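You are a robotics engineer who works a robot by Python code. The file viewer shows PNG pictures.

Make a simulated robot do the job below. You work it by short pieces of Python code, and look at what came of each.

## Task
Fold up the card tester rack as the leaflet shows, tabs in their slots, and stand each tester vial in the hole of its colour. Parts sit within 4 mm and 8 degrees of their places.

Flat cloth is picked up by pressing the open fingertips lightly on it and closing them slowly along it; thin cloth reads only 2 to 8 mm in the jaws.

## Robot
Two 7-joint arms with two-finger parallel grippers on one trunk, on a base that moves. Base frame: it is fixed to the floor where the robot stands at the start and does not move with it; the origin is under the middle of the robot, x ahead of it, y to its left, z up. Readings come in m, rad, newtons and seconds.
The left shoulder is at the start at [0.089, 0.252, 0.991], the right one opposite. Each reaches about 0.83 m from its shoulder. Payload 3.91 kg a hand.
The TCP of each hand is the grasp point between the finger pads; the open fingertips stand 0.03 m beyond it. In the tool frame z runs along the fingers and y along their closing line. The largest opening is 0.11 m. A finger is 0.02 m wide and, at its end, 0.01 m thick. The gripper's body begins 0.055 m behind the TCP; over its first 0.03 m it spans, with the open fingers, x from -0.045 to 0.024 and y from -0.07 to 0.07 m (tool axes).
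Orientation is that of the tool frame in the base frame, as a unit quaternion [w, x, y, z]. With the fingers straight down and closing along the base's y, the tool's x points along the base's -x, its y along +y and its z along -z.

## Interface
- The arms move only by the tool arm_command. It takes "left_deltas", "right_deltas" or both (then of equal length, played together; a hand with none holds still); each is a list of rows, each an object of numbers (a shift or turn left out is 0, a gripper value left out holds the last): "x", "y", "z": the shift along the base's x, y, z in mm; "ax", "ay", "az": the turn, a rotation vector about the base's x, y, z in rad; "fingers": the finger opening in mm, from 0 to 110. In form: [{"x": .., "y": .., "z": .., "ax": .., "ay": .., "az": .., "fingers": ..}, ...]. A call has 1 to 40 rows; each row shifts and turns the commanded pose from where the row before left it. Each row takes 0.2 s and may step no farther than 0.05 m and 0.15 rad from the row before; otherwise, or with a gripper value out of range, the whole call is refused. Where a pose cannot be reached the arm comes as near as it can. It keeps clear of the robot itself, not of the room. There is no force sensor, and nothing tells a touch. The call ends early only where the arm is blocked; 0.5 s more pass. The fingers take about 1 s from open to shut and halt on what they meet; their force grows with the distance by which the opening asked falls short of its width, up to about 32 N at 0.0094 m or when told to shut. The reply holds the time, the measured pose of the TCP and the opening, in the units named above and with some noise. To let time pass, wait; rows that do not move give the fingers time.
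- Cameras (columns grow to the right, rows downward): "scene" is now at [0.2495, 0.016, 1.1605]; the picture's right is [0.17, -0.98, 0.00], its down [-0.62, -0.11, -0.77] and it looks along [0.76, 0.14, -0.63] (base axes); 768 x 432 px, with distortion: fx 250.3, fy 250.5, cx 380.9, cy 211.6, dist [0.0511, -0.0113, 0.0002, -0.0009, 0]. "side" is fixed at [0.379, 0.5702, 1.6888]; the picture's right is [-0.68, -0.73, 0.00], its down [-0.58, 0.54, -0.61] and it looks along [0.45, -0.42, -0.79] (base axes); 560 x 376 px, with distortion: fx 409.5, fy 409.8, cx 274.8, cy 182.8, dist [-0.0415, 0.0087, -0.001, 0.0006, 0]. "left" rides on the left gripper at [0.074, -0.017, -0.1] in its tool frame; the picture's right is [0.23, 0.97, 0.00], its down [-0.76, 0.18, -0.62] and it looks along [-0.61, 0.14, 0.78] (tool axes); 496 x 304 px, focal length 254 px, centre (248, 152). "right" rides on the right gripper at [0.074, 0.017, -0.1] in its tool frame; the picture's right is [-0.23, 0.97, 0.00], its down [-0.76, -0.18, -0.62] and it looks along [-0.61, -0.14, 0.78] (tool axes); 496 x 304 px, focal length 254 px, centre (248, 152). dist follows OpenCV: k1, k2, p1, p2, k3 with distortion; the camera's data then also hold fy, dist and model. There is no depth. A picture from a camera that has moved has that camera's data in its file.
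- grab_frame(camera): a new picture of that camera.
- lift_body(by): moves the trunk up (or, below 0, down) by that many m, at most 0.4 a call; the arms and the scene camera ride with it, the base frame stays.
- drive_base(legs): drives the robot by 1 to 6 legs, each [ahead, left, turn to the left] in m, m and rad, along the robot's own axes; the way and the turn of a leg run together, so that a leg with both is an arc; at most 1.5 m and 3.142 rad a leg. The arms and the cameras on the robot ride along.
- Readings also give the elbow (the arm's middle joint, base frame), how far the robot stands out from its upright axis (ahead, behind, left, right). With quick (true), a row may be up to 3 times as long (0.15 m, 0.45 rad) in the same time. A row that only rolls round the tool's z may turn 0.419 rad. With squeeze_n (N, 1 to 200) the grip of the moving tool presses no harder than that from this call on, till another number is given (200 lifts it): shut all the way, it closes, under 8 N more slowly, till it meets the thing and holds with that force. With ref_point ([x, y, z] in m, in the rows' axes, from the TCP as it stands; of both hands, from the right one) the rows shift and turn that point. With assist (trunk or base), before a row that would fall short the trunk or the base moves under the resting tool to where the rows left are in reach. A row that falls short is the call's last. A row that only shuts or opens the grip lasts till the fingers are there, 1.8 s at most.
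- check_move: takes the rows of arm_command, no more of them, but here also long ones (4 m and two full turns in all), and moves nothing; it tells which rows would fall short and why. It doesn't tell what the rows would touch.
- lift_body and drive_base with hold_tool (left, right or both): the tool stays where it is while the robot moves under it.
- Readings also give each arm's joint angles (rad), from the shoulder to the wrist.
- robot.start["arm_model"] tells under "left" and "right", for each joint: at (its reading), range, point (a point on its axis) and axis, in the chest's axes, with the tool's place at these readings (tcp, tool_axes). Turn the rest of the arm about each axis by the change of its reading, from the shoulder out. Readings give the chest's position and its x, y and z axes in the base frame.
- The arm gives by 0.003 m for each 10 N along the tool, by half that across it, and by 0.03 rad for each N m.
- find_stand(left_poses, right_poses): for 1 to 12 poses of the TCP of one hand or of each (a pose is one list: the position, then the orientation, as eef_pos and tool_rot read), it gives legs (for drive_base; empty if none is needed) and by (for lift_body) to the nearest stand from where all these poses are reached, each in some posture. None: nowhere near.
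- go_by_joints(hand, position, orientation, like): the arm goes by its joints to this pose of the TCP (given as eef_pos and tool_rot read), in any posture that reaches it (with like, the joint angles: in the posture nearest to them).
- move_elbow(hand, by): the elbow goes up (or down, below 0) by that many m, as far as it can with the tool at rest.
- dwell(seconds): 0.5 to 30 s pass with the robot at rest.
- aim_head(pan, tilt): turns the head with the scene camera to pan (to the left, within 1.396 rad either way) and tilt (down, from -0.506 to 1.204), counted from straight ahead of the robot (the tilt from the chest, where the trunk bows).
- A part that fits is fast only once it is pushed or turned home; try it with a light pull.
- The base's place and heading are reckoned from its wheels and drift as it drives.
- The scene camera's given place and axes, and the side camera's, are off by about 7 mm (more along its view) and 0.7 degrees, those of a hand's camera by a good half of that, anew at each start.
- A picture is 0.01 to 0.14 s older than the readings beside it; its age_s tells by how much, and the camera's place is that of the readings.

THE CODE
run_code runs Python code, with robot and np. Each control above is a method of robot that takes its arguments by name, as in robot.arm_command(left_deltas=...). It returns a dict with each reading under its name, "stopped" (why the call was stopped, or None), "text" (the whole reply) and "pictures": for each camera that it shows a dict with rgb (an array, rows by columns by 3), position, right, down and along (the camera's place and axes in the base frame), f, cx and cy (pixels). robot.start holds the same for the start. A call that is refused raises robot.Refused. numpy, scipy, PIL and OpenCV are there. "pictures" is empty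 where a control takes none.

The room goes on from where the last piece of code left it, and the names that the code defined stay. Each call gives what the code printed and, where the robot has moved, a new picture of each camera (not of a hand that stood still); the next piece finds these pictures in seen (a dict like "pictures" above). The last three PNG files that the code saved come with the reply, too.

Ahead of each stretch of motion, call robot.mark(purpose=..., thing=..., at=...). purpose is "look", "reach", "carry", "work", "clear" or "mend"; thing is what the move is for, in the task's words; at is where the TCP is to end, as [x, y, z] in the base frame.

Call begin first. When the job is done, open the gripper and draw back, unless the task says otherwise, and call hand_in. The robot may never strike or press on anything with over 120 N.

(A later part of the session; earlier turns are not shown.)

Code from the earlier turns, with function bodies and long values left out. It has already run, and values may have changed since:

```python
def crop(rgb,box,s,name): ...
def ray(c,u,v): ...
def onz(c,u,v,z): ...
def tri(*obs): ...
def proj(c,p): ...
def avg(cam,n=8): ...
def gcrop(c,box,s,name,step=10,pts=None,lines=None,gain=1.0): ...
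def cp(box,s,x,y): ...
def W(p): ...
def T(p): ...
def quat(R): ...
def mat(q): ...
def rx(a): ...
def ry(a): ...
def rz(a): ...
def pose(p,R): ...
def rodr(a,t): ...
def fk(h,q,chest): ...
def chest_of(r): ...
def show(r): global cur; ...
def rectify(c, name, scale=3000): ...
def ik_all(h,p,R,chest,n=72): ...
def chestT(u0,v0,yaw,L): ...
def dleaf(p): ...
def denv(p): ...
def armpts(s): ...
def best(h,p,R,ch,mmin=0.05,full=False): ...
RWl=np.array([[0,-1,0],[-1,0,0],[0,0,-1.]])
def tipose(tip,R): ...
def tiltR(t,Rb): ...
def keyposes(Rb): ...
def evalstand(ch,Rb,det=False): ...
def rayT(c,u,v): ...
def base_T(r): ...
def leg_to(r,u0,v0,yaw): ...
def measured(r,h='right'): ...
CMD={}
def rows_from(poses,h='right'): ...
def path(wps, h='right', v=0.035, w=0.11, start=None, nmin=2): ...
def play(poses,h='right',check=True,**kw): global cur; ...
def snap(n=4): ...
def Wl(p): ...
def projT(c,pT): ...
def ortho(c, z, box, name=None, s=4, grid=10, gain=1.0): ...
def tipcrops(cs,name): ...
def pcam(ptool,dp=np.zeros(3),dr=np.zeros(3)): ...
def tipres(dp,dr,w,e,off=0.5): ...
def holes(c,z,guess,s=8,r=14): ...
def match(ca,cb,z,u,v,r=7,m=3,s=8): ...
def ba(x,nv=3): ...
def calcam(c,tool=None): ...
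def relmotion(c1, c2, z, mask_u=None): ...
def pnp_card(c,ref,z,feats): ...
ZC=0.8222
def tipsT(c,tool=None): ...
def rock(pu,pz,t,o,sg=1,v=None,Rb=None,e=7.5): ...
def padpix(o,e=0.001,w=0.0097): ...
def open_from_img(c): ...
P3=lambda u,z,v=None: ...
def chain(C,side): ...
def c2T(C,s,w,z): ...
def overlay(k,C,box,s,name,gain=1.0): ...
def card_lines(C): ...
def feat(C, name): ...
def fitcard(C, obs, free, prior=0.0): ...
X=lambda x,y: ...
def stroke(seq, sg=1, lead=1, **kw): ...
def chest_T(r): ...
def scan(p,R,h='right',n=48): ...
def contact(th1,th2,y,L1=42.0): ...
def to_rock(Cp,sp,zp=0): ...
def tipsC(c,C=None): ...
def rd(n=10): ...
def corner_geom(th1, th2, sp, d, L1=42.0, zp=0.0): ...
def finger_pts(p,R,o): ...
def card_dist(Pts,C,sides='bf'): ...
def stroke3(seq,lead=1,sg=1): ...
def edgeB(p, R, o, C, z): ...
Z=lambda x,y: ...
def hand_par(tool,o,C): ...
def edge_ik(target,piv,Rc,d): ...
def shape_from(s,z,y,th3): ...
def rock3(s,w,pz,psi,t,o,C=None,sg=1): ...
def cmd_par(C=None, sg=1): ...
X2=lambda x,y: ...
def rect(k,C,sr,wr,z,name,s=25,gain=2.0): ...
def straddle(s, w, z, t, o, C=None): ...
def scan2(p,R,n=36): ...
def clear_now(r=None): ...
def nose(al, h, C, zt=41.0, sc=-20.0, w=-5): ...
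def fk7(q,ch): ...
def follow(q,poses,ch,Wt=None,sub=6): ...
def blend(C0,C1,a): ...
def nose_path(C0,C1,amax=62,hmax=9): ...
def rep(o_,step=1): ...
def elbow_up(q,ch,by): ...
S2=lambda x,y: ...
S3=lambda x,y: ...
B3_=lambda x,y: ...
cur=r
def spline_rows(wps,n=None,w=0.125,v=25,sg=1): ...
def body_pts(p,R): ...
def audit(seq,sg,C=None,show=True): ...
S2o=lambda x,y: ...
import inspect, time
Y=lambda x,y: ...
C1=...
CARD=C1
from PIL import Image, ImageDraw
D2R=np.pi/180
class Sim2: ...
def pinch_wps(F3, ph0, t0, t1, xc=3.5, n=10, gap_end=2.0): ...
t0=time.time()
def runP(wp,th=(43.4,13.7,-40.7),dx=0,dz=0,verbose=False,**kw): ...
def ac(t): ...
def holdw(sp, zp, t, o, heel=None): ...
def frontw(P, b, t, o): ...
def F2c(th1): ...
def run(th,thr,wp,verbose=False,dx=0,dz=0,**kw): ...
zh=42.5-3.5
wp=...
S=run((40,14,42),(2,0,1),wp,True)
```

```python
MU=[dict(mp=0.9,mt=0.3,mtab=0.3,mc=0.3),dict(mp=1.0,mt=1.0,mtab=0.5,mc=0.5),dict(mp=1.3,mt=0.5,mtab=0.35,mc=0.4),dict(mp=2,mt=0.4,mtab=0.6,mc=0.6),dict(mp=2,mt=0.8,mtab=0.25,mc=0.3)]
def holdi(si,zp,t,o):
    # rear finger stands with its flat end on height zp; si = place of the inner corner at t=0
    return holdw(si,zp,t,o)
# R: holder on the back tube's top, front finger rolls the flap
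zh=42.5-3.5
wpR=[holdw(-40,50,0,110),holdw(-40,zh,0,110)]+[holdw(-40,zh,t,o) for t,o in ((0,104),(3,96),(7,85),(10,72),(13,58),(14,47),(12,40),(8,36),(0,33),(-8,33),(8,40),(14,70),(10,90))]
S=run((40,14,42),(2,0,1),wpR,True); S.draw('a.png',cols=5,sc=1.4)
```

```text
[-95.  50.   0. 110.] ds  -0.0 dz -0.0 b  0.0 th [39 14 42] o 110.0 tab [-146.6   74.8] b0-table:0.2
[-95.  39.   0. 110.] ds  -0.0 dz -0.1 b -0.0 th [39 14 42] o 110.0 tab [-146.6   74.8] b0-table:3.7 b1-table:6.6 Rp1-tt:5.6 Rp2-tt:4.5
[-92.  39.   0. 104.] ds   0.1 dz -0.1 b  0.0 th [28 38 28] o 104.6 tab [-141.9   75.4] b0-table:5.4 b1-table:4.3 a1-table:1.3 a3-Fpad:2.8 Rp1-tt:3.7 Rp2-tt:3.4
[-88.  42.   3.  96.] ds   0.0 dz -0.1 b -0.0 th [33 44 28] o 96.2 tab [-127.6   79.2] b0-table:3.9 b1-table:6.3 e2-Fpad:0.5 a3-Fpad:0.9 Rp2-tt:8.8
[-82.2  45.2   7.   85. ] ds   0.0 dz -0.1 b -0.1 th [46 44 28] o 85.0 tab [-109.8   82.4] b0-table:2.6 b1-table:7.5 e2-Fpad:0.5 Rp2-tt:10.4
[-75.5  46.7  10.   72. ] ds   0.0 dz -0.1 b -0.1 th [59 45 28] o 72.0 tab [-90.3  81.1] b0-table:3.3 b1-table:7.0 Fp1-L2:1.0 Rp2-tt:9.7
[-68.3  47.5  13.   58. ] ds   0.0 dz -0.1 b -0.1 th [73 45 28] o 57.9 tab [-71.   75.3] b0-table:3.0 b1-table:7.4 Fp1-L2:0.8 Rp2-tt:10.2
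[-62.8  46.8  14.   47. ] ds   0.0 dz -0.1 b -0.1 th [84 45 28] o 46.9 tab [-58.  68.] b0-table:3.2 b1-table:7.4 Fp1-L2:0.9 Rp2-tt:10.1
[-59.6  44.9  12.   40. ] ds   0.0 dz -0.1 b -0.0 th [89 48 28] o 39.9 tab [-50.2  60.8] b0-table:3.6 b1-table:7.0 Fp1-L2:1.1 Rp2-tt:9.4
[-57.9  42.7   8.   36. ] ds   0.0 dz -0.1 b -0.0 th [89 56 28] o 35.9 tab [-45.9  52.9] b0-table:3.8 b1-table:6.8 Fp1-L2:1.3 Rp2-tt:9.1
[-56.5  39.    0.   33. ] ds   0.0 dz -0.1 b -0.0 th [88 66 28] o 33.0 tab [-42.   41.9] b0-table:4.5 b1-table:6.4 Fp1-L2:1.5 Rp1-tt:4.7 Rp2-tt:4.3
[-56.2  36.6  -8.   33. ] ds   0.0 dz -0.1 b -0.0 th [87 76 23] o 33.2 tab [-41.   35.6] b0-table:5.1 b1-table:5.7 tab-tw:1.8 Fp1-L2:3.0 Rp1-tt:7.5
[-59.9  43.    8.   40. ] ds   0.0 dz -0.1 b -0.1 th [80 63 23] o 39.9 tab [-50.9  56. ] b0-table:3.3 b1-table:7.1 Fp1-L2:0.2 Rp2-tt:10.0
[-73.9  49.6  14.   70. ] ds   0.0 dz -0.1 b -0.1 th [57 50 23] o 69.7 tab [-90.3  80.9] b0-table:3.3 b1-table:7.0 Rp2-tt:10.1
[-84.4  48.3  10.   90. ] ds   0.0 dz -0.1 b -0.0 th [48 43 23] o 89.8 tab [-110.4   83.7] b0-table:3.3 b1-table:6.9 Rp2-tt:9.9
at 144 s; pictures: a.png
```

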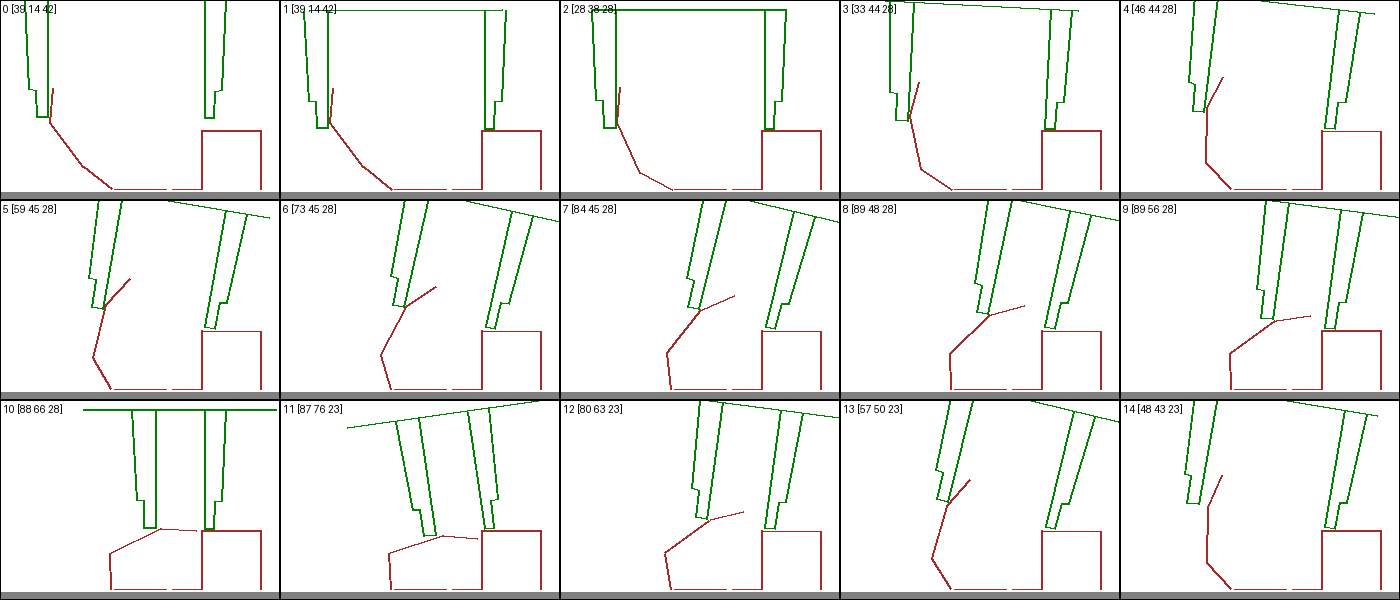

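```python
def pinch2(F3a,F3b,ph0,t0,t1,xc=0,n=12,gap_end=1.0,fc=0.5,r0=0.35,r1=0.95):
    d0=90+t0-ph0; b=(25.7-xc)*np.cos(d0*D2R); out=[]
    for i in range(n+1):
        f=i/n; t=t0+(t1-t0)*f; de=d0*max(0,1-f/fc); ph=90+t-de; a,c=ac(t); dd=np.array([-np.cos(ph*D2R),np.sin(ph*D2R)])
        g=np.clip((f-r0)/(r1-r0),0,1); F3=np.array(F3a)*(1-g)+np.array(F3b)*g
        Ei=F3+25.7*dd; o=max(b*np.tan(de*D2R)+1.8*np.cos(de*D2R),1.8); m=Ei-1.8*np.cos(de*D2R)*c-b*a+c*o/2
        out.append([m[0],m[1],t,o if de>0 else gap_end])
    return out
def wrapP(w): return [[w[0][0],w[0][1]+1,w[0][2],w[0][3]+20],[w[0][0],w[0][1],w[0][2],w[0][3]+4]]+w+[[w[-1][0],w[-1][1],w[-1][2],30]]
for t1,zb in ((40,50.4),(40,58),(40,62),(45,58),(45,61),(45,64)):
    wp=wrapP(pinch2((-144.3,50.4),(-134 if zb>52 else -148,zb),16.4,-20,t1,xc=-1)); res=[]
    for m in MU:
        S=runP(wp,**m); res.append('%s ds%d'%(np.round(S.x[3:6]/D2R).astype(int),S.x[0]+104.4))
    print(t1,zb,res)
wp=wrapP(pinch2((-144.3,50.4),(-134,61),16.4,-20,45,xc=-1)); S=runP(wp,verbose=True); S.draw('a.png',cols=6,sc=1.2)
```

```text
40 50.4 ['[40 14 41] ds4', '[41 14 40] ds2', '[41 14 41] ds3', '[41 14 41] ds3', '[38 14 41] ds9']
40 58 ['[43 33 38] ds-1', '[43 33 38] ds0', '[43 34 38] ds-1', '[43 32 38] ds0', '[43 34 38] ds-1']
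40 62 ['[43 35 38] ds-4', '[43 32 38] ds-1', '[43 35 38] ds-3', '[43 31 38] ds-1', '[43 36 38] ds-4']
45 58 ['[43 34 38] ds-1', '[43 35 38] ds-2', '[43 34 38] ds-1', '[42 34 38] ds0', '[43 35 38] ds-1']
45 61 ['[43 38 38] ds-4', '[43 35 38] ds-2', '[43 37 38] ds-4', '[43 34 38] ds-1', '[43 39 38] ds-4']
45 64 ['[43 38 38] ds-6', '[43 34 38] ds-3', '[43 37 38] ds-5', '[43 33 38] ds-2', '[43 38 38] ds-6']
[-153.9   47.3  -20.    42.6] ds  -0.0 dz -0.0 b  0.0 th [ 43  14 -41] o 42.6 tab [-171.1   57.3] b0-table:0.2
[-153.9   46.3  -20.    26.6] ds  -0.0 dz -0.0 b  0.0 th [ 43  14 -41] o 26.6 tab [-171.1   57.3] b0-table:0.2
[-153.9   46.3  -20.    22.6] ds  -0.0 dz -0.0 b  0.0 th [ 43  14 -41] o 22.6 tab [-171.1   57.3] b0-table:0.2
[-155.4   50.   -14.6   16.9] ds   0.0 dz  0.2 b -0.1 th [ 44  14 -30] o 17.0 tab [-169.    62.5] b1-table:0.2 e3-Fpad:0.3 Rp1-L3:0.3
[-155.    53.8   -9.2   12.9] ds   0.3 dz  0.1 b -0.1 th [ 44  14 -17] o 13.1 tab [-165.3   68.1] b1-table:0.2 e3-Fpad:0.8 Rp1-L3:0.7
[-153.1   56.9   -3.8    9.6] ds   0.8 dz -0.0 b  0.0 th [44 14 -4] o 10.1 tab [-160.7   72.7] b0-table:0.3 b1-table:0.3 e3-Fpad:1.6 Rp1-L3:1.3
[-150.2   59.2    1.7    6.8] ds   1.5 dz -0.0 b  0.0 th [44 14 10] o 7.6 tab [-155.4   75.9] b0-table:1.2 b1-table:0.2 e3-Fpad:2.7 Rp1-L3:2.0
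[-145.6   61.5    7.1    4.3] ds   2.2 dz -0.0 b  0.0 th [44 14 24] o 5.1 tab [-148.3   78.2] b0-table:1.0 b1-table:0.2 e3-Fpad:3.0 Rp1-L3:2.2
[-140.5   62.9   12.5    1. ] ds   1.7 dz -0.0 b  0.0 th [44 15 41] o 2.2 tab [-139.1   78.7] b0-table:0.3 b1-table:0.3 e3-Fpad:3.9 Rp1-L3:4.0
[-138.1   64.2   17.9    1. ] ds   0.4 dz -0.0 b -0.0 th [44 20 42] o 2.2 tab [-133.9   79.7] b0-table:0.2 b1-table:0.3 e3-Fpad:3.9 Rp1-L3:3.9
[-135.8   65.4   23.3    1. ] ds  -1.6 dz -0.0 b -0.0 th [44 24 42] o 2.2 tab [-128.2   80.4] b0-table:0.2 b1-table:0.3 e3-Fpad:3.9 Rp1-L3:3.9
[-133.5   66.5   28.8    1. ] ds  -4.0 dz  0.1 b -0.1 th [44 30 42] o 2.1 tab [-122.2   80.6] b1-table:0.4 e3-Fpad:3.8 Rp1-L3:3.8
[-131.2   67.6   34.2    1. ] ds  -5.2 dz  0.9 b -0.5 th [44 33 44] o 2.2 tab [-118.    80.1] b1-table:0.4 e3-Fpad:3.9 Rp1-L3:3.9
[-129.    68.6   39.6    1. ] ds  -6.2 dz  1.8 b -1.0 th [44 35 46] o 2.2 tab [-114.3   79.3] b1-table:0.4 e3-Fpad:4.0 Rp1-L3:3.9
[-127.7   68.6   45.     1. ] ds  -7.8 dz  2.1 b -1.2 th [44 38 49] o 2.2 tab [-110.4   78.1] b1-table:0.4 e3-Fpad:4.0 Rp1-L3:3.9
[-127.7   68.6   45.    30. ] ds  -4.1 dz -0.0 b  0.0 th [43 37 38] o 30.0 tab [-116.8   80.8]
at 144 s; pictures: a.png
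```

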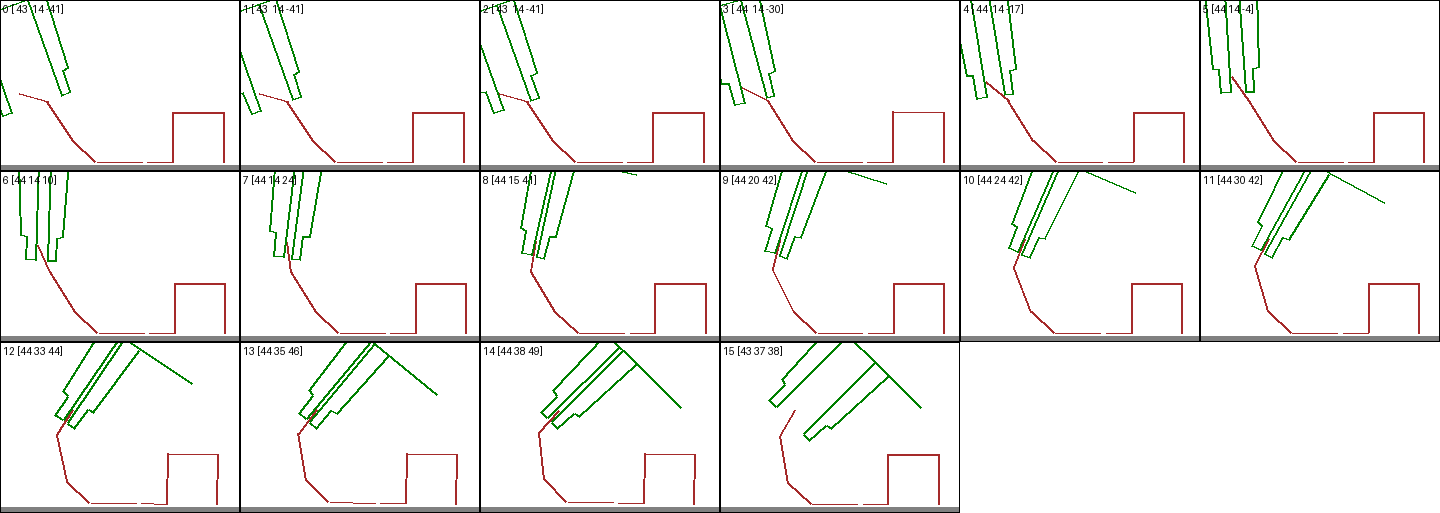

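```python
def pts2(th):
    a=np.cumsum(th)*D2R; d=np.stack([-np.cos(a),np.sin(a)],1); P=np.vstack([[-104.4,0],[-104.4,0]+np.cumsum(d*np.array(Sim2.Ls)[:,None],0)]); return P,d
def natural(th0,gam,xe=lambda ph:0,zend=8):
    # shapes under a growing push (tilt gam(phi) from vertical toward +s) on the end panel, xe from its edge
    th=np.array(th0,float); out=[]
    need=lambda t:41+t-np.maximum(0,0.52*(t-72))
    while True:
        P,d=pts2(th); ph=th.sum(); Q=P[3]-xe(ph)*d[2]; g=gam(ph)*D2R; f=np.array([np.sin(g),-np.cos(g)])
        lev=np.array([-((Q-P[i])[0]*f[1]-(Q-P[i])[1]*f[0]) for i in range(3)]); i=np.argmax(lev/need(th)); th[i]+=0.25
        out.append(np.r_[th,P[3],Q]); 
        if P[3][1]<zend or ph>280: break
    return np.array(out)
for g0 in (10,15,20):
    N_=natural((43,35,38),lambda ph:np.interp(ph,[116,150,190,220],[g0,g0*.8,0,-8]),lambda ph:np.interp(ph,[160,175],[0,6]),zend=2)
    print(g0); print(np.round(N_[::45]).astype(int)[:,:5].tolist(), np.round(N_[-1]))
```

```text
10
[[43, 35, 38, -120, 79], [43, 42, 43, -111, 77], [43, 53, 43, -100, 73], [43, 64, 43, -90, 68], [43, 75, 43, -80, 60], [43, 86, 43, -73, 51], [43, 98, 43, -67, 41], [43, 109, 43, -64, 29], [47, 116, 43, -61, 19], [50, 124, 43, -61, 8]] [ 52. 129.  43. -62.   2. -67.   6.]
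15
[[43, 35, 38, -120, 79], [43, 46, 38, -108, 77], [43, 58, 38, -97, 73], [43, 69, 38, -86, 67], [43, 80, 38, -78, 59], [43, 92, 38, -70, 49], [43, 103, 38, -65, 38], [48, 109, 38, -61, 28], [52, 116, 38, -59, 17], [54, 126, 38, -60, 6]] [ 55. 128.  38. -61.   2. -65.   6.]
20
[[43, 35, 38, -120, 79], [43, 46, 38, -108, 77], [43, 58, 38, -97, 73], [43, 69, 38, -86, 67], [43, 80, 38, -78, 59], [43, 92, 38, -70, 49], [44, 102, 38, -65, 38], [48, 109, 38, -61, 28], [52, 116, 38, -59, 17], [54, 126, 38, -60, 6]] [ 55. 128.  38. -61.   2. -65.   6.]
at 144 s; pictures: none, as the robot has not moved
```

```python
class Sim3(Sim2):
    def __init__(S,*a,**kw):
        Sim2.__init__(S,*a,**kw); P=[p for p in S.P if p[4] not in('tab','e3')]; G=[g for g in S.G if g[4] not in('sl0','sl1')]; r=.4
        P+=[(3,25.7-r,-r,r,'Ei'),(3,25.7-r,-1.8+r,r,'Eo'),(3,27.7-r,-r,r,'Ti'),(3,27.7-r,-1.8+r,r,'To'),(0,38.6-r,-r,r,'s0'),(0,42.2+r,-r,r,'s1')]
        G+=[(0,(r,-r),(38.6-r,-r),r,'sl0'),(0,(42.2+r,-r),(64,-r),r,'sl1'),(0,(38.6-r,-r),(38.6-r,-2),r,'sl0'),(0,(42.2+r,-r),(42.2+r,-2),r,'sl1'),
            (3,(22,-r),(27.7-r,-r),r,'tf'),(3,(22,-1.8+r),(27.7-r,-1.8+r),r,'tf'),(3,(27.7-r,-r),(27.7-r,-1.8+r),r,'tf')]
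        S.P,S.G=P,G; pr=[]
        for i,p in enumerate(P):
            for j,g in enumerate(G):
                pc,gc=p[0]<4,g[0]<4; ok=False
                if p[4] in('s0','s1'): ok=g[4]=='tf'
                elif g[4]=='tf': ok=False
                elif g[4]=='table': ok=True
                elif g[4] in('sl0','sl1'): ok=p[4] in('Ti','To')
                elif p[4] in('Ti','To'): ok=g[4] in('tw','tt','L1')
                elif pc!=gc: ok=True
                elif pc and gc: ok=(p[4] in('Ei','Eo','a3','e2') and g[0]==0) or (p[4]=='t0' and g[0] in(2,3))
                if ok: pr.append((i,j))
        S.pi,S.gi=np.array(pr).T
        S.Pb=np.array([p[0] for p in P]); S.Pl=np.array([p[1:3] for p in P],float); S.Gb=np.array([g[0] for g in G]); S.Ga=np.array([g[1] for g in G],float); S.Ge=np.array([g[2] for g in G],float)
        S.rr=np.array([p[3] for p in P])[S.pi]+np.array([g[3] for g in G])[S.gi]
def rearw(s,z,t,o):
    a,c=ac(t); m=np.array([s,z])-c*o/2; return [m[0],m[1],t,o]
def run3(th,thr,wp,verbose=False,dx=0,dz=0,ds=0.25,**kw):
    S=Sim3(th,[wp[0][0]+dx,wp[0][1]+dz,wp[0][2],wp[0][3]],thr=thr,**kw); S.slots=[]
    for h in wp:
        S.go([h[0]+dx,h[1]+dz,h[2],h[3]],ds=ds); tp=S.tabpos()
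        if abs(tp[0]+64)<2 and tp[1]<-0.3: S.slots.append(int(round(270-S.x[3:6].sum()/D2R)))
        if verbose: print(np.round(h,1),S.st(),S.con())
    return S
D1=[(-124,84,-15,60),(-123,78.5,-15,60),(-110,75,-15,60),(-97,70,-15,60),(-86,63,-15,60),(-77,54,-15,60),(-71,45,-17,60),(-67,37,-18,60)]
D2=[(-66,33,-18,56),(-64,28,-13,55),(-62,22,-7,54),(-61,16,-2,53),(-61,11,1,52),(-62,9,3,50),(-63,8,4,48),(-64,7.5,4,46),(-65,7,4,44),(-66,7,3,42),(-66,6,1,40)]
S=run3((43,35,38),(7,0,-3),[rearw(*x) for x in D1+D2],True); S.draw('a.png',cols=5,sc=1.4,box=(-185,-8,15,110))
```

```text
[-153.    76.2  -15.    60. ] ds  -0.0 dz -0.0 b  0.0 th [43 35 38] o 60.0 tab [-120.   81.] 
[-152.    70.7  -15.    60. ] ds   0.0 dz -0.0 b  0.0 th [43 35 38] o 60.0 tab [-119.9   80.8] b0-table:1.1 Eo-Rs1:1.0
[-139.    67.2  -15.    60. ] ds   0.0 dz -0.1 b  0.0 th [40 51 39] o 60.1 tab [-106.6   77.4] b0-table:2.7 Eo-Rs1:2.4
[-126.    62.2  -15.    60. ] ds  -0.0 dz -0.0 b  0.0 th [39 64 39] o 60.1 tab [-93.4  71.7] b0-table:1.9 b1-table:0.2 Eo-Rs1:1.8
[-115.    55.2  -15.    60. ] ds  -0.0 dz -0.0 b  0.0 th [40 76 39] o 60.1 tab [-82.3  64. ] b0-table:1.5 b1-table:0.3 Eo-Rpad:0.2 Eo-Rs1:1.3
[-106.    46.2  -15.    60. ] ds  -0.0 dz -0.0 b  0.0 th [40 88 39] o 60.0 tab [-73.2  54.4] b0-table:1.0 b1-table:0.4 Rp1-L3:0.8 Eo-Rs1:0.4
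[-99.7  36.2 -17.   60. ] ds  -0.0 dz -0.0 b  0.0 th [40 98 39] o 60.1 tab [-67.3  44.9] b0-table:1.0 b1-table:0.5 Rp1-L3:1.2
[-95.5  27.7 -18.   60. ] ds  -0.0 dz -0.0 b  0.0 th [ 41 106  39] o 60.1 tab [-63.4  36.4] b0-table:0.9 b1-table:0.5 Rp1-L3:1.2
[-92.6  24.3 -18.   56. ] ds   4.9 dz -0.1 b  0.1 th [ 37 112  39] o 56.4 tab [-64.1  33.1] b0-table:4.8 a2-Fpad:1.0 a2-Fs1:1.0 Fp1-L2:2.1 Rp1-L3:1.6
[-90.8  21.8 -13.   55. ] ds   6.4 dz -0.1 b  0.1 th [ 37 117  39] o 55.5 tab [-62.7  27.2] b0-table:4.9 a2-Fpad:1.0 a2-Fs1:1.0 Fp1-L2:2.2 Rp1-L3:1.6
[-88.8  18.7  -7.   54. ] ds   8.2 dz -0.1 b  0.1 th [ 36 124  39] o 54.6 tab [-61.8  20.1] b0-table:5.0 a2-Fpad:0.8 a2-Fs1:0.8 Fp1-L2:2.6 Rp1-L3:1.7
[-87.5  15.1  -2.   53. ] ds  10.1 dz -0.1 b  0.1 th [ 33 133  39] o 53.6 tab [-62.6  13. ] b0-table:4.8 Fp1-L2:4.1 Rp1-L3:1.6
[-87.   11.5   1.   52. ] ds  11.4 dz -0.1 b  0.1 th [ 26 142  39] o 52.5 tab [-64.1   7.5] b0-table:4.1 a1-table:0.5 Fp1-L2:3.7 Rp1-L3:1.4
[-87.   10.3   3.   50. ] ds  11.3 dz -0.1 b  1.2 th [ 26 145  39] o 50.5 tab [-64.5   4. ] b0-table:3.2 a1-table:0.8 Fp1-L2:3.1 Rp1-L3:1.6
[-86.9   9.7   4.   48. ] ds  11.3 dz -0.1 b  2.0 th [ 25 147  39] o 48.5 tab [-64.8   1.9] b0-table:2.9 a1-table:1.1 Fp1-L2:3.1 Rp1-L3:1.6
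[-86.9   9.1   4.   46. ] ds  11.3 dz -0.1 b  2.9 th [ 24 149  39] o 46.5 tab [-65.1   0.4] b0-table:2.4 a1-table:1.7 Fp1-L2:3.2 Rp1-L3:1.5
[-86.9   8.5   4.   44. ] ds  11.3 dz -0.1 b  1.3 th [ 21 152  39] o 44.5 tab [-65.4   0.6] b0-table:2.7 a1-table:1.5 Fp1-L2:3.3 Rp1-L3:1.5
[-87.    8.1   3.   42. ] ds  11.3 dz -0.1 b  1.0 th [ 18 153  39] o 42.6 tab [-65.7   0.6] b0-table:2.6 a1-table:1.7 Fp1-L2:3.5 Rp1-L3:1.4
[-86.    6.3   1.   40. ] ds  12.1 dz -0.1 b  0.3 th [  9 159  39] o 40.6 tab [-66.3   0.7] b0-table:2.3 a1-table:2.1 Fp1-L2:3.8 Rp1-L3:1.3 Ti-sl0:0.2
at 144 s; pictures: a.png
```

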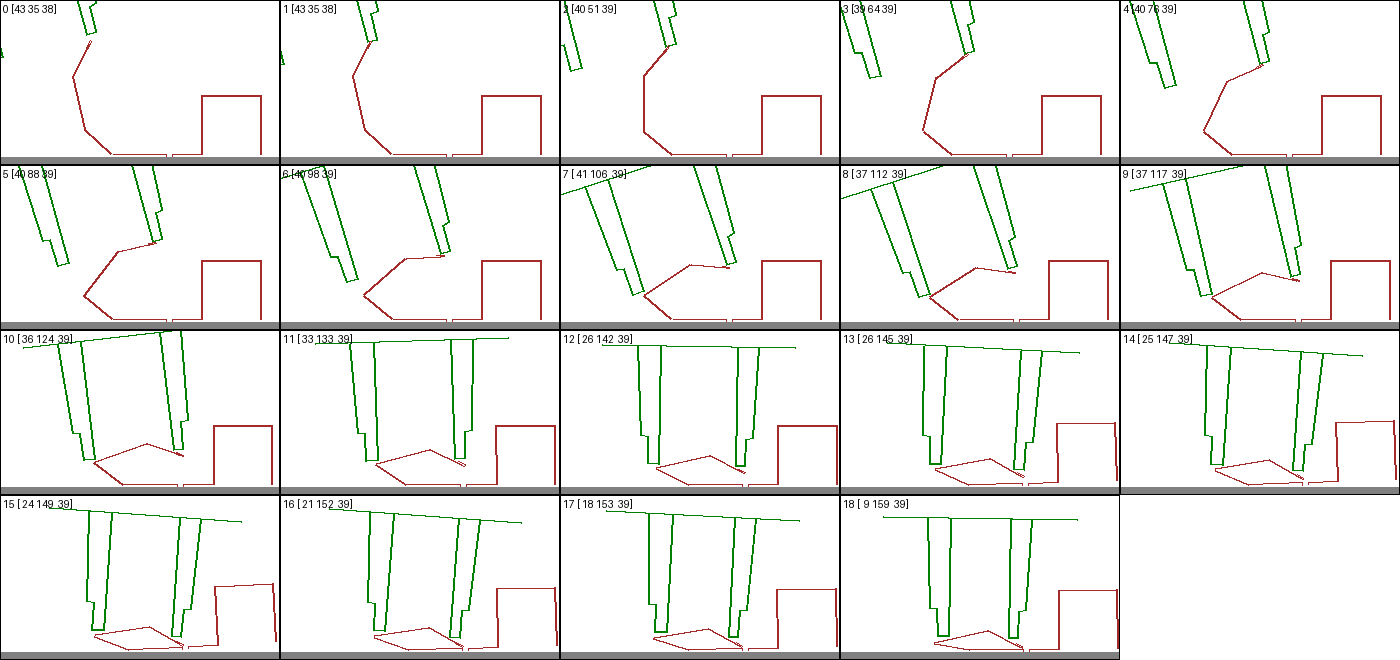

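```python
def tw(sr,zr,zf,o): return rearw(sr,zr,-np.degrees(np.arcsin((zr-zf)/o)),o)
D1=[(-124,84,-15,64),(-123,78.5,-15,64),(-110,75,-15,64),(-97,70,-15,64),(-86,63,-15,64),(-77,54,-15,64),(-71,45,-17,66),(-67,37,-18,66),(-65,29,-18,66)]
wD1=[rearw(*x) for x in D1]
VA=[(-63,21,5,64),(-63,14,5,64),(-63,7,5,64),(-63,6,5,60),(-63,6,6,57),(-63,6,8,54),(-63,6,9.5,51),(-63,6,11,48),(-63,6,11.5,45),(-63,6,11,42),(-63,4,8,39)]
S=run3((43,35,38),(7,0,-3),wD1+[tw(*x) for x in VA],True,ds=0.15); S.draw('a.png',idx=range(8,20),cols=4,sc=2.3,box=(-145,-8,5,70))
```

```text
[-154.9   75.7  -15.    64. ] ds  -0.0 dz -0.0 b  0.0 th [43 35 38] o 64.0 tab [-120.   81.] 
[-153.9   70.2  -15.    64. ] ds   0.0 dz -0.0 b  0.0 th [43 35 38] o 64.0 tab [-119.9   80.8] b0-table:1.1 Eo-Rs1:1.0
[-140.9   66.7  -15.    64. ] ds   0.0 dz -0.1 b  0.0 th [40 51 39] o 64.1 tab [-106.6   77.4] b0-table:2.7 Eo-Rs1:2.4
[-127.9   61.7  -15.    64. ] ds  -0.0 dz -0.0 b  0.0 th [39 64 39] o 64.1 tab [-93.3  71.7] b0-table:1.9 b1-table:0.2 Eo-Rs1:1.8
[-116.9   54.7  -15.    64. ] ds  -0.0 dz -0.0 b  0.0 th [40 76 39] o 64.1 tab [-82.3  64. ] b0-table:1.4 b1-table:0.3 Eo-Rs1:1.4
[-107.9   45.7  -15.    64. ] ds  -0.0 dz -0.0 b  0.0 th [40 88 39] o 64.0 tab [-73.1  54.4] b0-table:1.0 b1-table:0.5 Rp1-L3:0.8 Eo-Rs1:0.3
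[-102.6   35.4  -17.    66. ] ds  -0.0 dz -0.0 b  0.0 th [40 98 39] o 66.1 tab [-67.2  44.9] b0-table:1.0 b1-table:0.5 Rp1-L3:1.2
[-98.4  26.8 -18.   66. ] ds  -0.0 dz -0.0 b  0.0 th [ 41 106  39] o 66.1 tab [-63.3  36.4] b0-table:0.9 b1-table:0.5 Rp1-L3:1.2
[-96.4  18.8 -18.   66. ] ds  -0.2 dz -0.0 b  0.0 th [ 41 113  39] o 66.1 tab [-61.3  28. ] b0-table:1.0 b1-table:0.4 Rp1-L3:1.2
[-94.   13.  -14.5  64. ] ds  -0.2 dz -0.0 b  0.0 th [ 44 119  39] o 64.1 tab [-59.6  19.6] b0-table:0.9 b1-table:0.5 Rp1-L3:1.2
[-94.7   9.5  -8.1  64. ] ds  -0.9 dz -0.0 b  0.0 th [ 46 124  39] o 64.1 tab [-59.1  12.2] b0-table:0.8 b1-table:0.5 Rp1-L3:1.1
[-95.    6.   -1.8  64. ] ds  -1.6 dz -0.0 b  0.0 th [ 52 127  39] o 64.1 tab [-58.8   4.8] b0-table:0.8 b1-table:0.5 Rp1-L3:1.1
[-93.    5.5  -1.   60. ] ds  -1.7 dz -0.0 b  0.0 th [ 52 127  39] o 60.1 tab [-58.8   3.8] b0-table:0.8 b1-table:0.5 e1-Fpad:0.3 Rp1-L3:1.1
[-91.5   6.   -0.   57. ] ds   0.2 dz -0.0 b  0.0 th [ 56 127  39] o 57.4 tab [-58.5   1.6] b0-table:0.6 b1-table:0.5 e1-Fpad:1.7 Rp1-L3:1.3
[-90.    7.    2.1  54. ] ds   1.1 dz  0.8 b -0.5 th [ 61 123  44] o 55.5 tab [-58.4   0.3] b1-table:2.3 e1-Fpad:5.1 Rp1-L3:6.3 Ti-sl1:4.2
[-88.4   7.8   3.9  51. ] ds  -0.2 dz  0.0 b -0.1 th [ 73 108  60] o 52.8 tab [-58.4   0.2] b1-table:3.0 e1-Fpad:5.5 Rp1-L3:8.1 Ti-sl1:5.6
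[-86.9   8.5   6.   48. ] ds  -1.5 dz  0.5 b -0.3 th [84 95 73] o 49.9 tab [-58.4  -0. ] b1-table:4.3 e1-Fpad:5.8 Rp1-L3:9.5 Ti-sl1:8.4
[-85.3   8.8   7.   45. ] ds  -1.5 dz  0.5 b -0.3 th [91 86 86] o 46.5 tab [-60.7  -0.1] b1-table:3.5 t0-Rs4:1.0 e1-Fpad:5.6 Rp1-L3:6.2 Ti-sl1:4.8 To-sl1:0.2
[-83.9   8.5   6.8  42. ] ds  -0.3 dz -0.1 b  0.0 th [96 81 97] o 43.1 tab [-63.4  -0.1] b0-table:2.1 b1-table:0.6 e1-Fpad:4.4 Rp1-L3:3.1
[-82.4   6.    5.9  39. ] ds   1.3 dz -0.3 b  0.1 th [ 96  80 100] o 41.8 tab [-64.8   0.4] b0-table:10.3 b1-table:0.5 e1-Fpad:7.1 a3-Rpad:4.1 Fp1-L1:5.0 Rp1-L3:3.1
at 144 s; pictures: a.png
```

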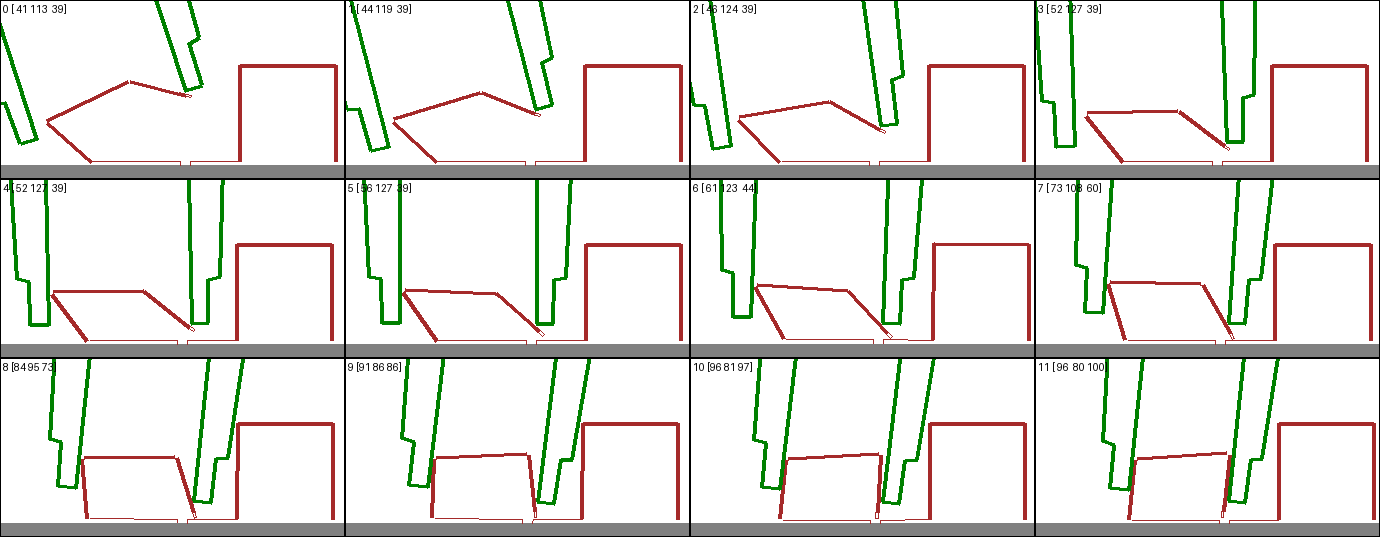

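```python
D1=[(-125,84,-15,64),(-124,78.5,-15,64),(-111,75,-15,64),(-98,70,-15,64),(-87,63,-15,64),(-78,54,-15,64),(-72,45,-17,66),(-68,37,-18,66),(-66,29,-18,66)]
wD1=[rearw(*x) for x in D1]
def stair(w0,W):
    out=[];p=w0
    for h in W: out+=[[p[0],p[1],p[2],h[3]],h]; p=h
    return out
def trial(V,st=False,errs=((0,0),(1.5,1),(-1.5,-1)),mus=MU,**kw):
    W=[tw(*x) for x in V]
    if st: W=stair(wD1[-1],W)
    for m in mus:
        res=[]
        for dx,dz in errs:
            S=run3((43,35,38),(7,0,-3),wD1+W,dx=dx,dz=dz,ds=0.3,**m,**kw); res.append('%s %s ds%d F%d %s'%(np.round(S.x[3:6]/D2R).astype(int),np.round(S.tabpos(),1),S.x[0]+104.4,S.Fmax,S.slots[:1]))
        print(list(m.values()),' | '.join(res))
VB=[(-65,21,3.5,63),(-64,15,3.5,59),(-63,10,4.5,56),(-63,8.5,6.5,53),(-63,8,8.3,50),(-63,7.5,9.5,47),(-63.5,6.5,10,44),(-64,4.5,9.5,41)]
t0=time.time(); trial(VB); print(time.time()-t0)
```

```text
[0.9, 0.3, 0.3, 0.3] [94 86 95] [-65.   -1.7] ds0 F18 [-4] | [43 35 38] [-119.8   81. ] ds35 F0 [] | [93 86 95] [-65.   -1.7] ds0 F14 [4]
[1.0, 1.0, 0.5, 0.5] [ 58 113 103] [-80.3   0. ] ds15 F3 [] | [43 35 38] [-119.5   81. ] ds33 F0 [] | [ 75 101  98] [-73.2  -0.1] ds7 F6 []
[1.3, 0.5, 0.35, 0.4] [97 82 98] [-64.7  -1.5] ds0 F18 [-7] | [43 35 38] [-119.9   81. ] ds35 F0 [] | [97 82 98] [-64.6  -1.5] ds-2 F16 [-7]
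[2, 0.4, 0.6, 0.6] [97 81 99] [-64.3  -0.3] ds0 F30 [] | [43 35 38] [-119.5   81. ] ds33 F0 [] | [96 82 99] [-64.9  -0.2] ds-1 F19 []
[2, 0.8, 0.25, 0.3] [ 97  80 100] [-64.7  -0.3] ds0 F12 [-7] | [42 35 37] [-121.5   80.9] ds36 F0 [] | [ 97  80 100] [-64.7  -0.4] ds-1 F16 [-7]
12.336814165115356
at 144 s; pictures: none, as the robot has not moved
```

```python
R_=tiltR(20,RWl); print('tiltR(+20) z axis',np.round(R_[:,2],2))
SG=1 if R_[0,2]<0 else -1   # z pointing to -u means the hand leans away
def h2pose(h,w,C=None): return straddle(h[0],w,h[1],SG*h[2],h[3],C)
def cmd_h(C=None):
    C=CARD if C is None else C; p,R,o=CMD['right']; q=((p+0.03*R[:,2])*1000-np.array([C['u'],C['v'],ZC*1000]))@rz(C['yaw']); z=R[:,2]@rz(C['yaw'])
    return [q[0],q[2],np.degrees(np.arctan2(-z[0],-z[2])),o],q[1]
def hrows(H,ws,lead=1,C=None):
    ps=[];last=CMD['right'][2]; ws=np.broadcast_to(ws,len(H))
    for i,(h,w) in enumerate(zip(H,ws)):
        p,R=h2pose(h,w,C); f=H[i-lead][3] if i>=lead else None
        if f is not None and abs(f-last)<3.05: f=None
        if f is not None: last=f
        ps.append([p,R,None if f is None else float(f)])
    for j in range(lead):
        f=H[len(H)-lead+j][3]
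        if abs(f-last)>=3.05: ps.append([p+np.array([0,0,1e-4*(j+1)]),R,float(f)]); last=f
    return ps
def haudit(H,ws,C=None,lead=1,show=True):
    C=CARD if C is None else C; ps=hrows(H,ws,lead,C); o_=follow(cur['right_joint angles'],ps,chest_T(cur),sub=3)
    for h,pp,oo in zip(H,ps,o_):
        A,B=finger_pts(pp[0],pp[1],h[3])
        if show: print(np.round(h,1),pp[2] and round(pp[2],1),'ff',round(card_dist(A,C),1),'rf',round(card_dist(B,C),1),'body',round(card_dist(body_pts(pp[0],pp[1]),C),1),'arm',round(oo[2]*1000),'q',np.round(oo[0],2))
    rows,end=rows_from(ps,'right'); print(robot.check_move(right_deltas=rows)['text']); return ps
h0,w0=cmd_h(); print(np.round(h0,1),round(w0,1))
wP=pinch2((-144.3,50.4),(-134,60),16.4,-20,42,xc=-0.5,n=14,gap_end=0.0)
app=[list(np.array(h0)*(1-f)+f*np.array([wP[0][0],wP[0][1],-20,28])) for f in (0.12,0.35,0.62,0.87,1.0)]
H=app+wP
ps=haudit(H,np.r_[np.linspace(w0,-8,5),[-8]*len(wP)])
```

```text
tiltR(+20) z axis [ 0.34  0.   -0.94]
[-149.3   53.6   -6.    68. ] -11.2
[-149.9   52.7   -7.7   63.2] None ff 12.5 rf 24.3 body 76.7 arm 111 q [ 0.14  2.23 -1.28  1.8   0.26  0.32  0.62]
[-151.    51.1  -10.9   54. ] 63.2 ff 9.8 rf 18.9 body 74.3 arm 117 q [ 0.24  2.22 -1.33  1.84  0.27  0.24  0.57]
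[-152.4   49.2  -14.7   43.2] 54.0 ff 6.8 rf 12.2 body 71.7 arm 125 q [ 0.38  2.2  -1.41  1.88  0.27  0.15  0.51]
[-153.6   47.4  -18.2   33.2] 43.2 ff 4.3 rf 5.7 body 69.7 arm 128 q [ 0.52  2.2  -1.49  1.92  0.26  0.07  0.46]
[-154.2   46.5  -20.    28. ] 33.2 ff 3.1 rf 2.3 body 68.6 arm 129 q [ 0.59  2.19 -1.53  1.94  0.25  0.03  0.44]
[-154.2   46.5  -20.    22.2] 28.0 ff 0.3 rf 0.0 body 68.6 arm 129 q [ 0.59  2.19 -1.53  1.94  0.25  0.03  0.44]
[-155.6   49.7  -15.6   17.3] 22.2 ff 0.0 rf 0.0 body 72.9 arm 126 q [ 0.42  2.21 -1.43  1.91  0.27  0.13  0.49]
[-155.5   52.9  -11.1   13.7] 17.3 ff 0.0 rf 1.5 body 76.9 arm 118 q [ 0.26  2.23 -1.35  1.86  0.28  0.22  0.55]
[-154.3   55.8   -6.7   10.8] 13.7 ff 0.0 rf 3.6 body 80.6 arm 109 q [ 0.12  2.24 -1.27  1.81  0.28  0.33  0.61]
[-152.2   58.2   -2.3    8.2] None ff 0.0 rf 5.7 body 84.0 arm 102 q [-0.    2.26 -1.21  1.75  0.26  0.43  0.68]
[-149.4   60.     2.1    6. ] 8.2 ff 3.7 rf 7.6 body 87.2 arm 96 q [-0.11  2.27 -1.16  1.69  0.24  0.54  0.74]
[-145.1   61.9    6.6    3.9] None ff 7.9 rf 10.3 body 91.1 arm 91 q [-0.21  2.27 -1.11  1.61  0.22  0.65  0.8 ]
[-140.7   62.9   11.     0. ] 3.9 ff 11.2 rf 12.2 body 94.8 arm 87 q [-0.3   2.26 -1.05  1.52  0.19  0.77  0.85]
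[-138.7   64.    15.4    0. ] 0.0 ff 13.6 rf 13.8 body 88.8 arm 82 q [-0.37  2.25 -1.01  1.44  0.17  0.88  0.89]
[-136.7   64.9   19.9    0. ] None ff 15.5 rf 15.5 body 82.2 arm 80 q [-0.45  2.24 -0.96  1.35  0.14  0.99  0.93]
[-134.7   65.9   24.3    0. ] None ff 17.3 rf 17.3 body 75.7 arm 76 q [-0.53  2.22 -0.91  1.26  0.11  1.1   0.96]
[-132.7   66.7   28.7    0. ] None ff 19.1 rf 19.1 body 69.2 arm 71 q [-0.61  2.2  -0.85  1.16  0.09  1.21  0.99]
[-130.8   67.5   33.1    0. ] None ff 20.9 rf 20.9 body 62.4 arm 66 q [-0.71  2.18 -0.78  1.05  0.07  1.33  1.01]
[-128.9   68.3   37.6    0. ] None ff 22.7 rf 22.7 body 55.4 arm 58 q [-0.82  2.15 -0.69  0.93  0.05  1.46  1.02]
[-127.9   68.1   42.     0. ] None ff 23.3 rf 23.3 body 47.4 arm 47 q [-0.96  2.13 -0.6   0.79  0.04  1.59  1.03]
every row is in reach
at 144 s; pictures: scene, side
```

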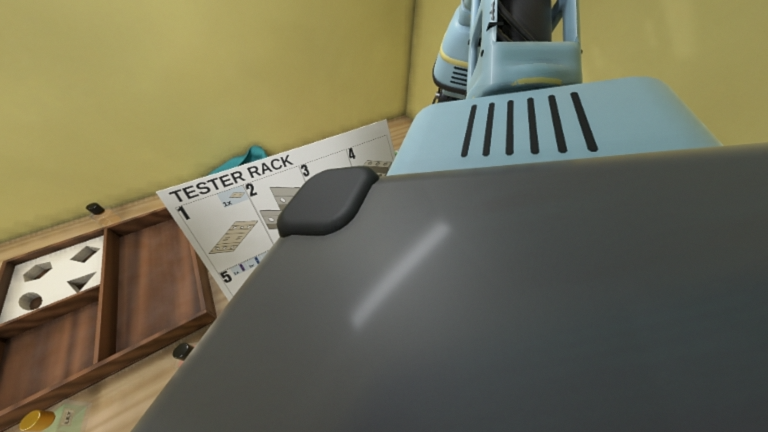

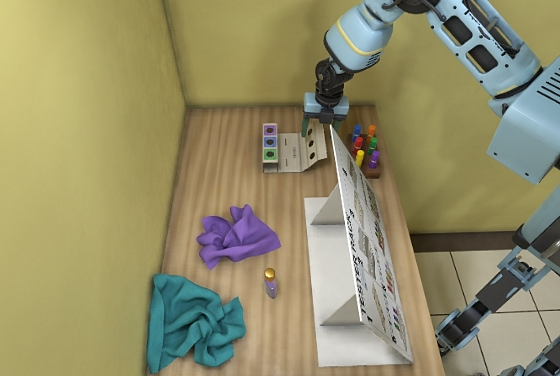

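```python
app=[list(np.array(h0)*(1-f)+f*np.array([wP[0][0],wP[0][1],-20,28])) for f in (0.12,0.35,0.62,0.87,1.0)]
for a_ in app[2:]: a_[3]=28
app[0][3]=56; app[1][3]=42
ps=hrows(app,np.linspace(w0,-8,5))
robot.mark(purpose='mend',thing="end panel of the rack's front flap",at=Wl(ps[-1][0]))
r=play(ps,squeeze_n=15)
k=calcam(snap(201)); overlay(k,CARD,(130,0,330,210),5.5,'a.png'); print(tipsC(k), clear_now())
```

```text
t 146.0 stop None cmd [197.3 184.4 896.9] err mm [0.3 2.9 0.1] rot err [-0.0005 -0.0032 -0.0025] open 44.5 / 28.0
   elbow [0.0055 0.2191 1.3536] q [ 0.6   2.19 -1.53  1.95  0.24  0.02  0.44] chest [-0.321   0.6483  1.1969] base [-0.3427  0.6296 39.0782]
   EXTRA ["right joints allow a turn about the tool's z of: [3.665, -5.061]"]
[array([-174.8,   -5.1,   39. ]), array([-133. ,   -5.2,   54.3])] 0.126
at 146 s; pictures: scene, right, side, a.png
```

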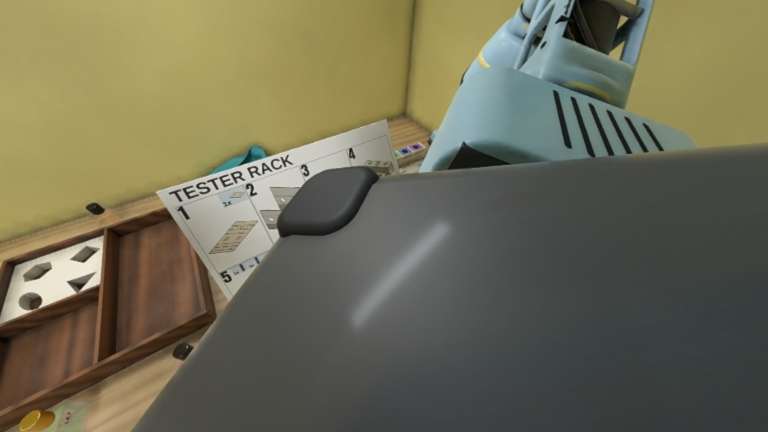

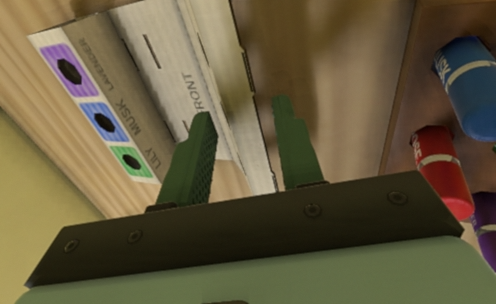

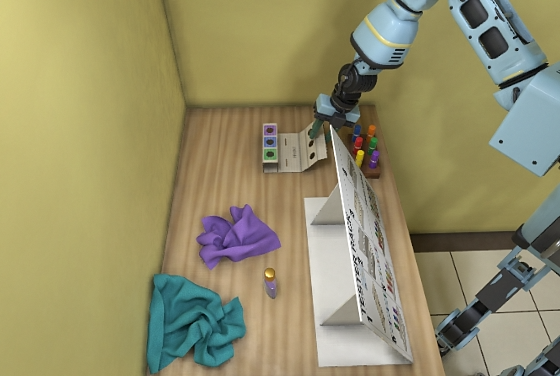

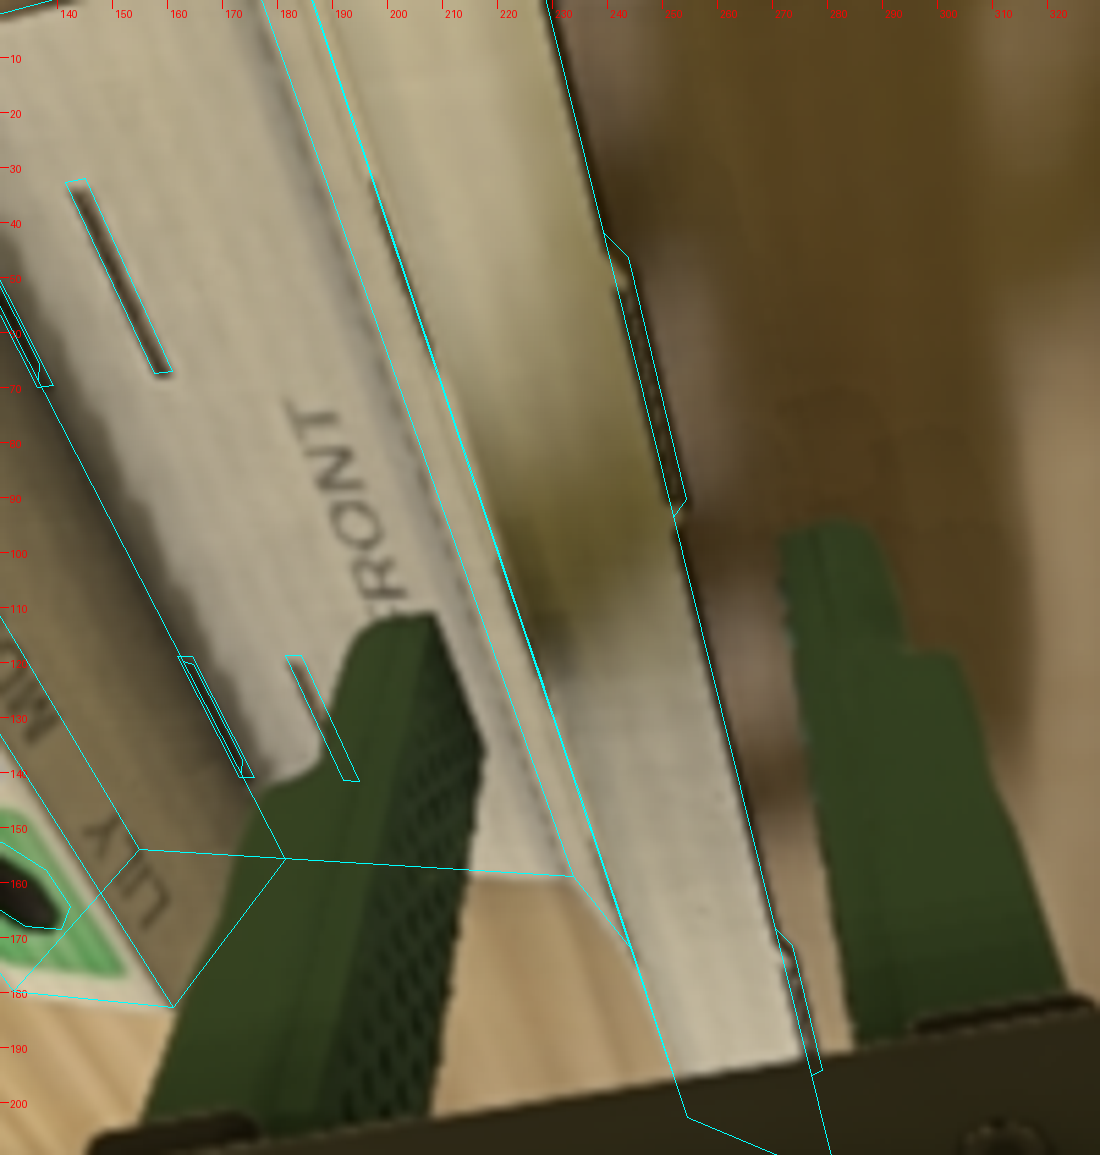

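```python
print(r['text'][:1500])
print([p_[2] for p_ in ps])
k=calcam(snap(202)); p,R=measured(r)
def tipbox(p,R,o):
    L=[]
    for sg_ in (1,-1):
        L.append(np.array([p+R@np.array([x,sg_*(o/2+y),30])/1000 for x,y in ((10,0),(-10,0),(-10,10),(10,10),(10,0))]))
    return L
gcrop(k,(170,70,310,170),8,'a.png',lines=[projT(k,l) for l in tipbox(p,R,44.5)])
```

```text
time_s: 146.0
left_eef_pos: [0.0955, 0.2384, 1.2845]
left_tool_rot: [0.001, -0.697, 0.717, 0.0]
left_opening: 0.1099
left_joint angles: [2.367, 0.421, -1.26, 1.593, -1.124, 2.016, -1.801]
left_elbow: [-0.1616, 0.157, 1.3281]
right_eef_pos: [0.8748, -0.0651, 0.897]
right_tool_rot: [-0.164, 0.922, -0.347, 0.062]
right_opening: 0.0445
right_joint angles: [0.595, 2.194, -1.527, 1.948, 0.243, 0.023, 0.442]
right_elbow: [0.725, -0.1894, 1.3536]
right joints allow a turn about the tool's z of: [3.665, -5.061]
trunk travel left (down, up): [-0.45, 0.064]
robot x, y, heading: [0.1868, -0.1838, 1.539]
stands out: [0.465, 0.28, 0.435, 0.73]
chest position: [0.1868, -0.1551, 1.1969]
chest axes: [[0.0278, 0.9334, -0.3579], [-0.9996, 0.0297, 0.0], [0.0106, 0.3577, 0.9338]]
head pan, tilt: [-1.25, 0.852]
[None, 56.0, 42.0, 28.0, None]
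at 146 s; pictures: a.png
```

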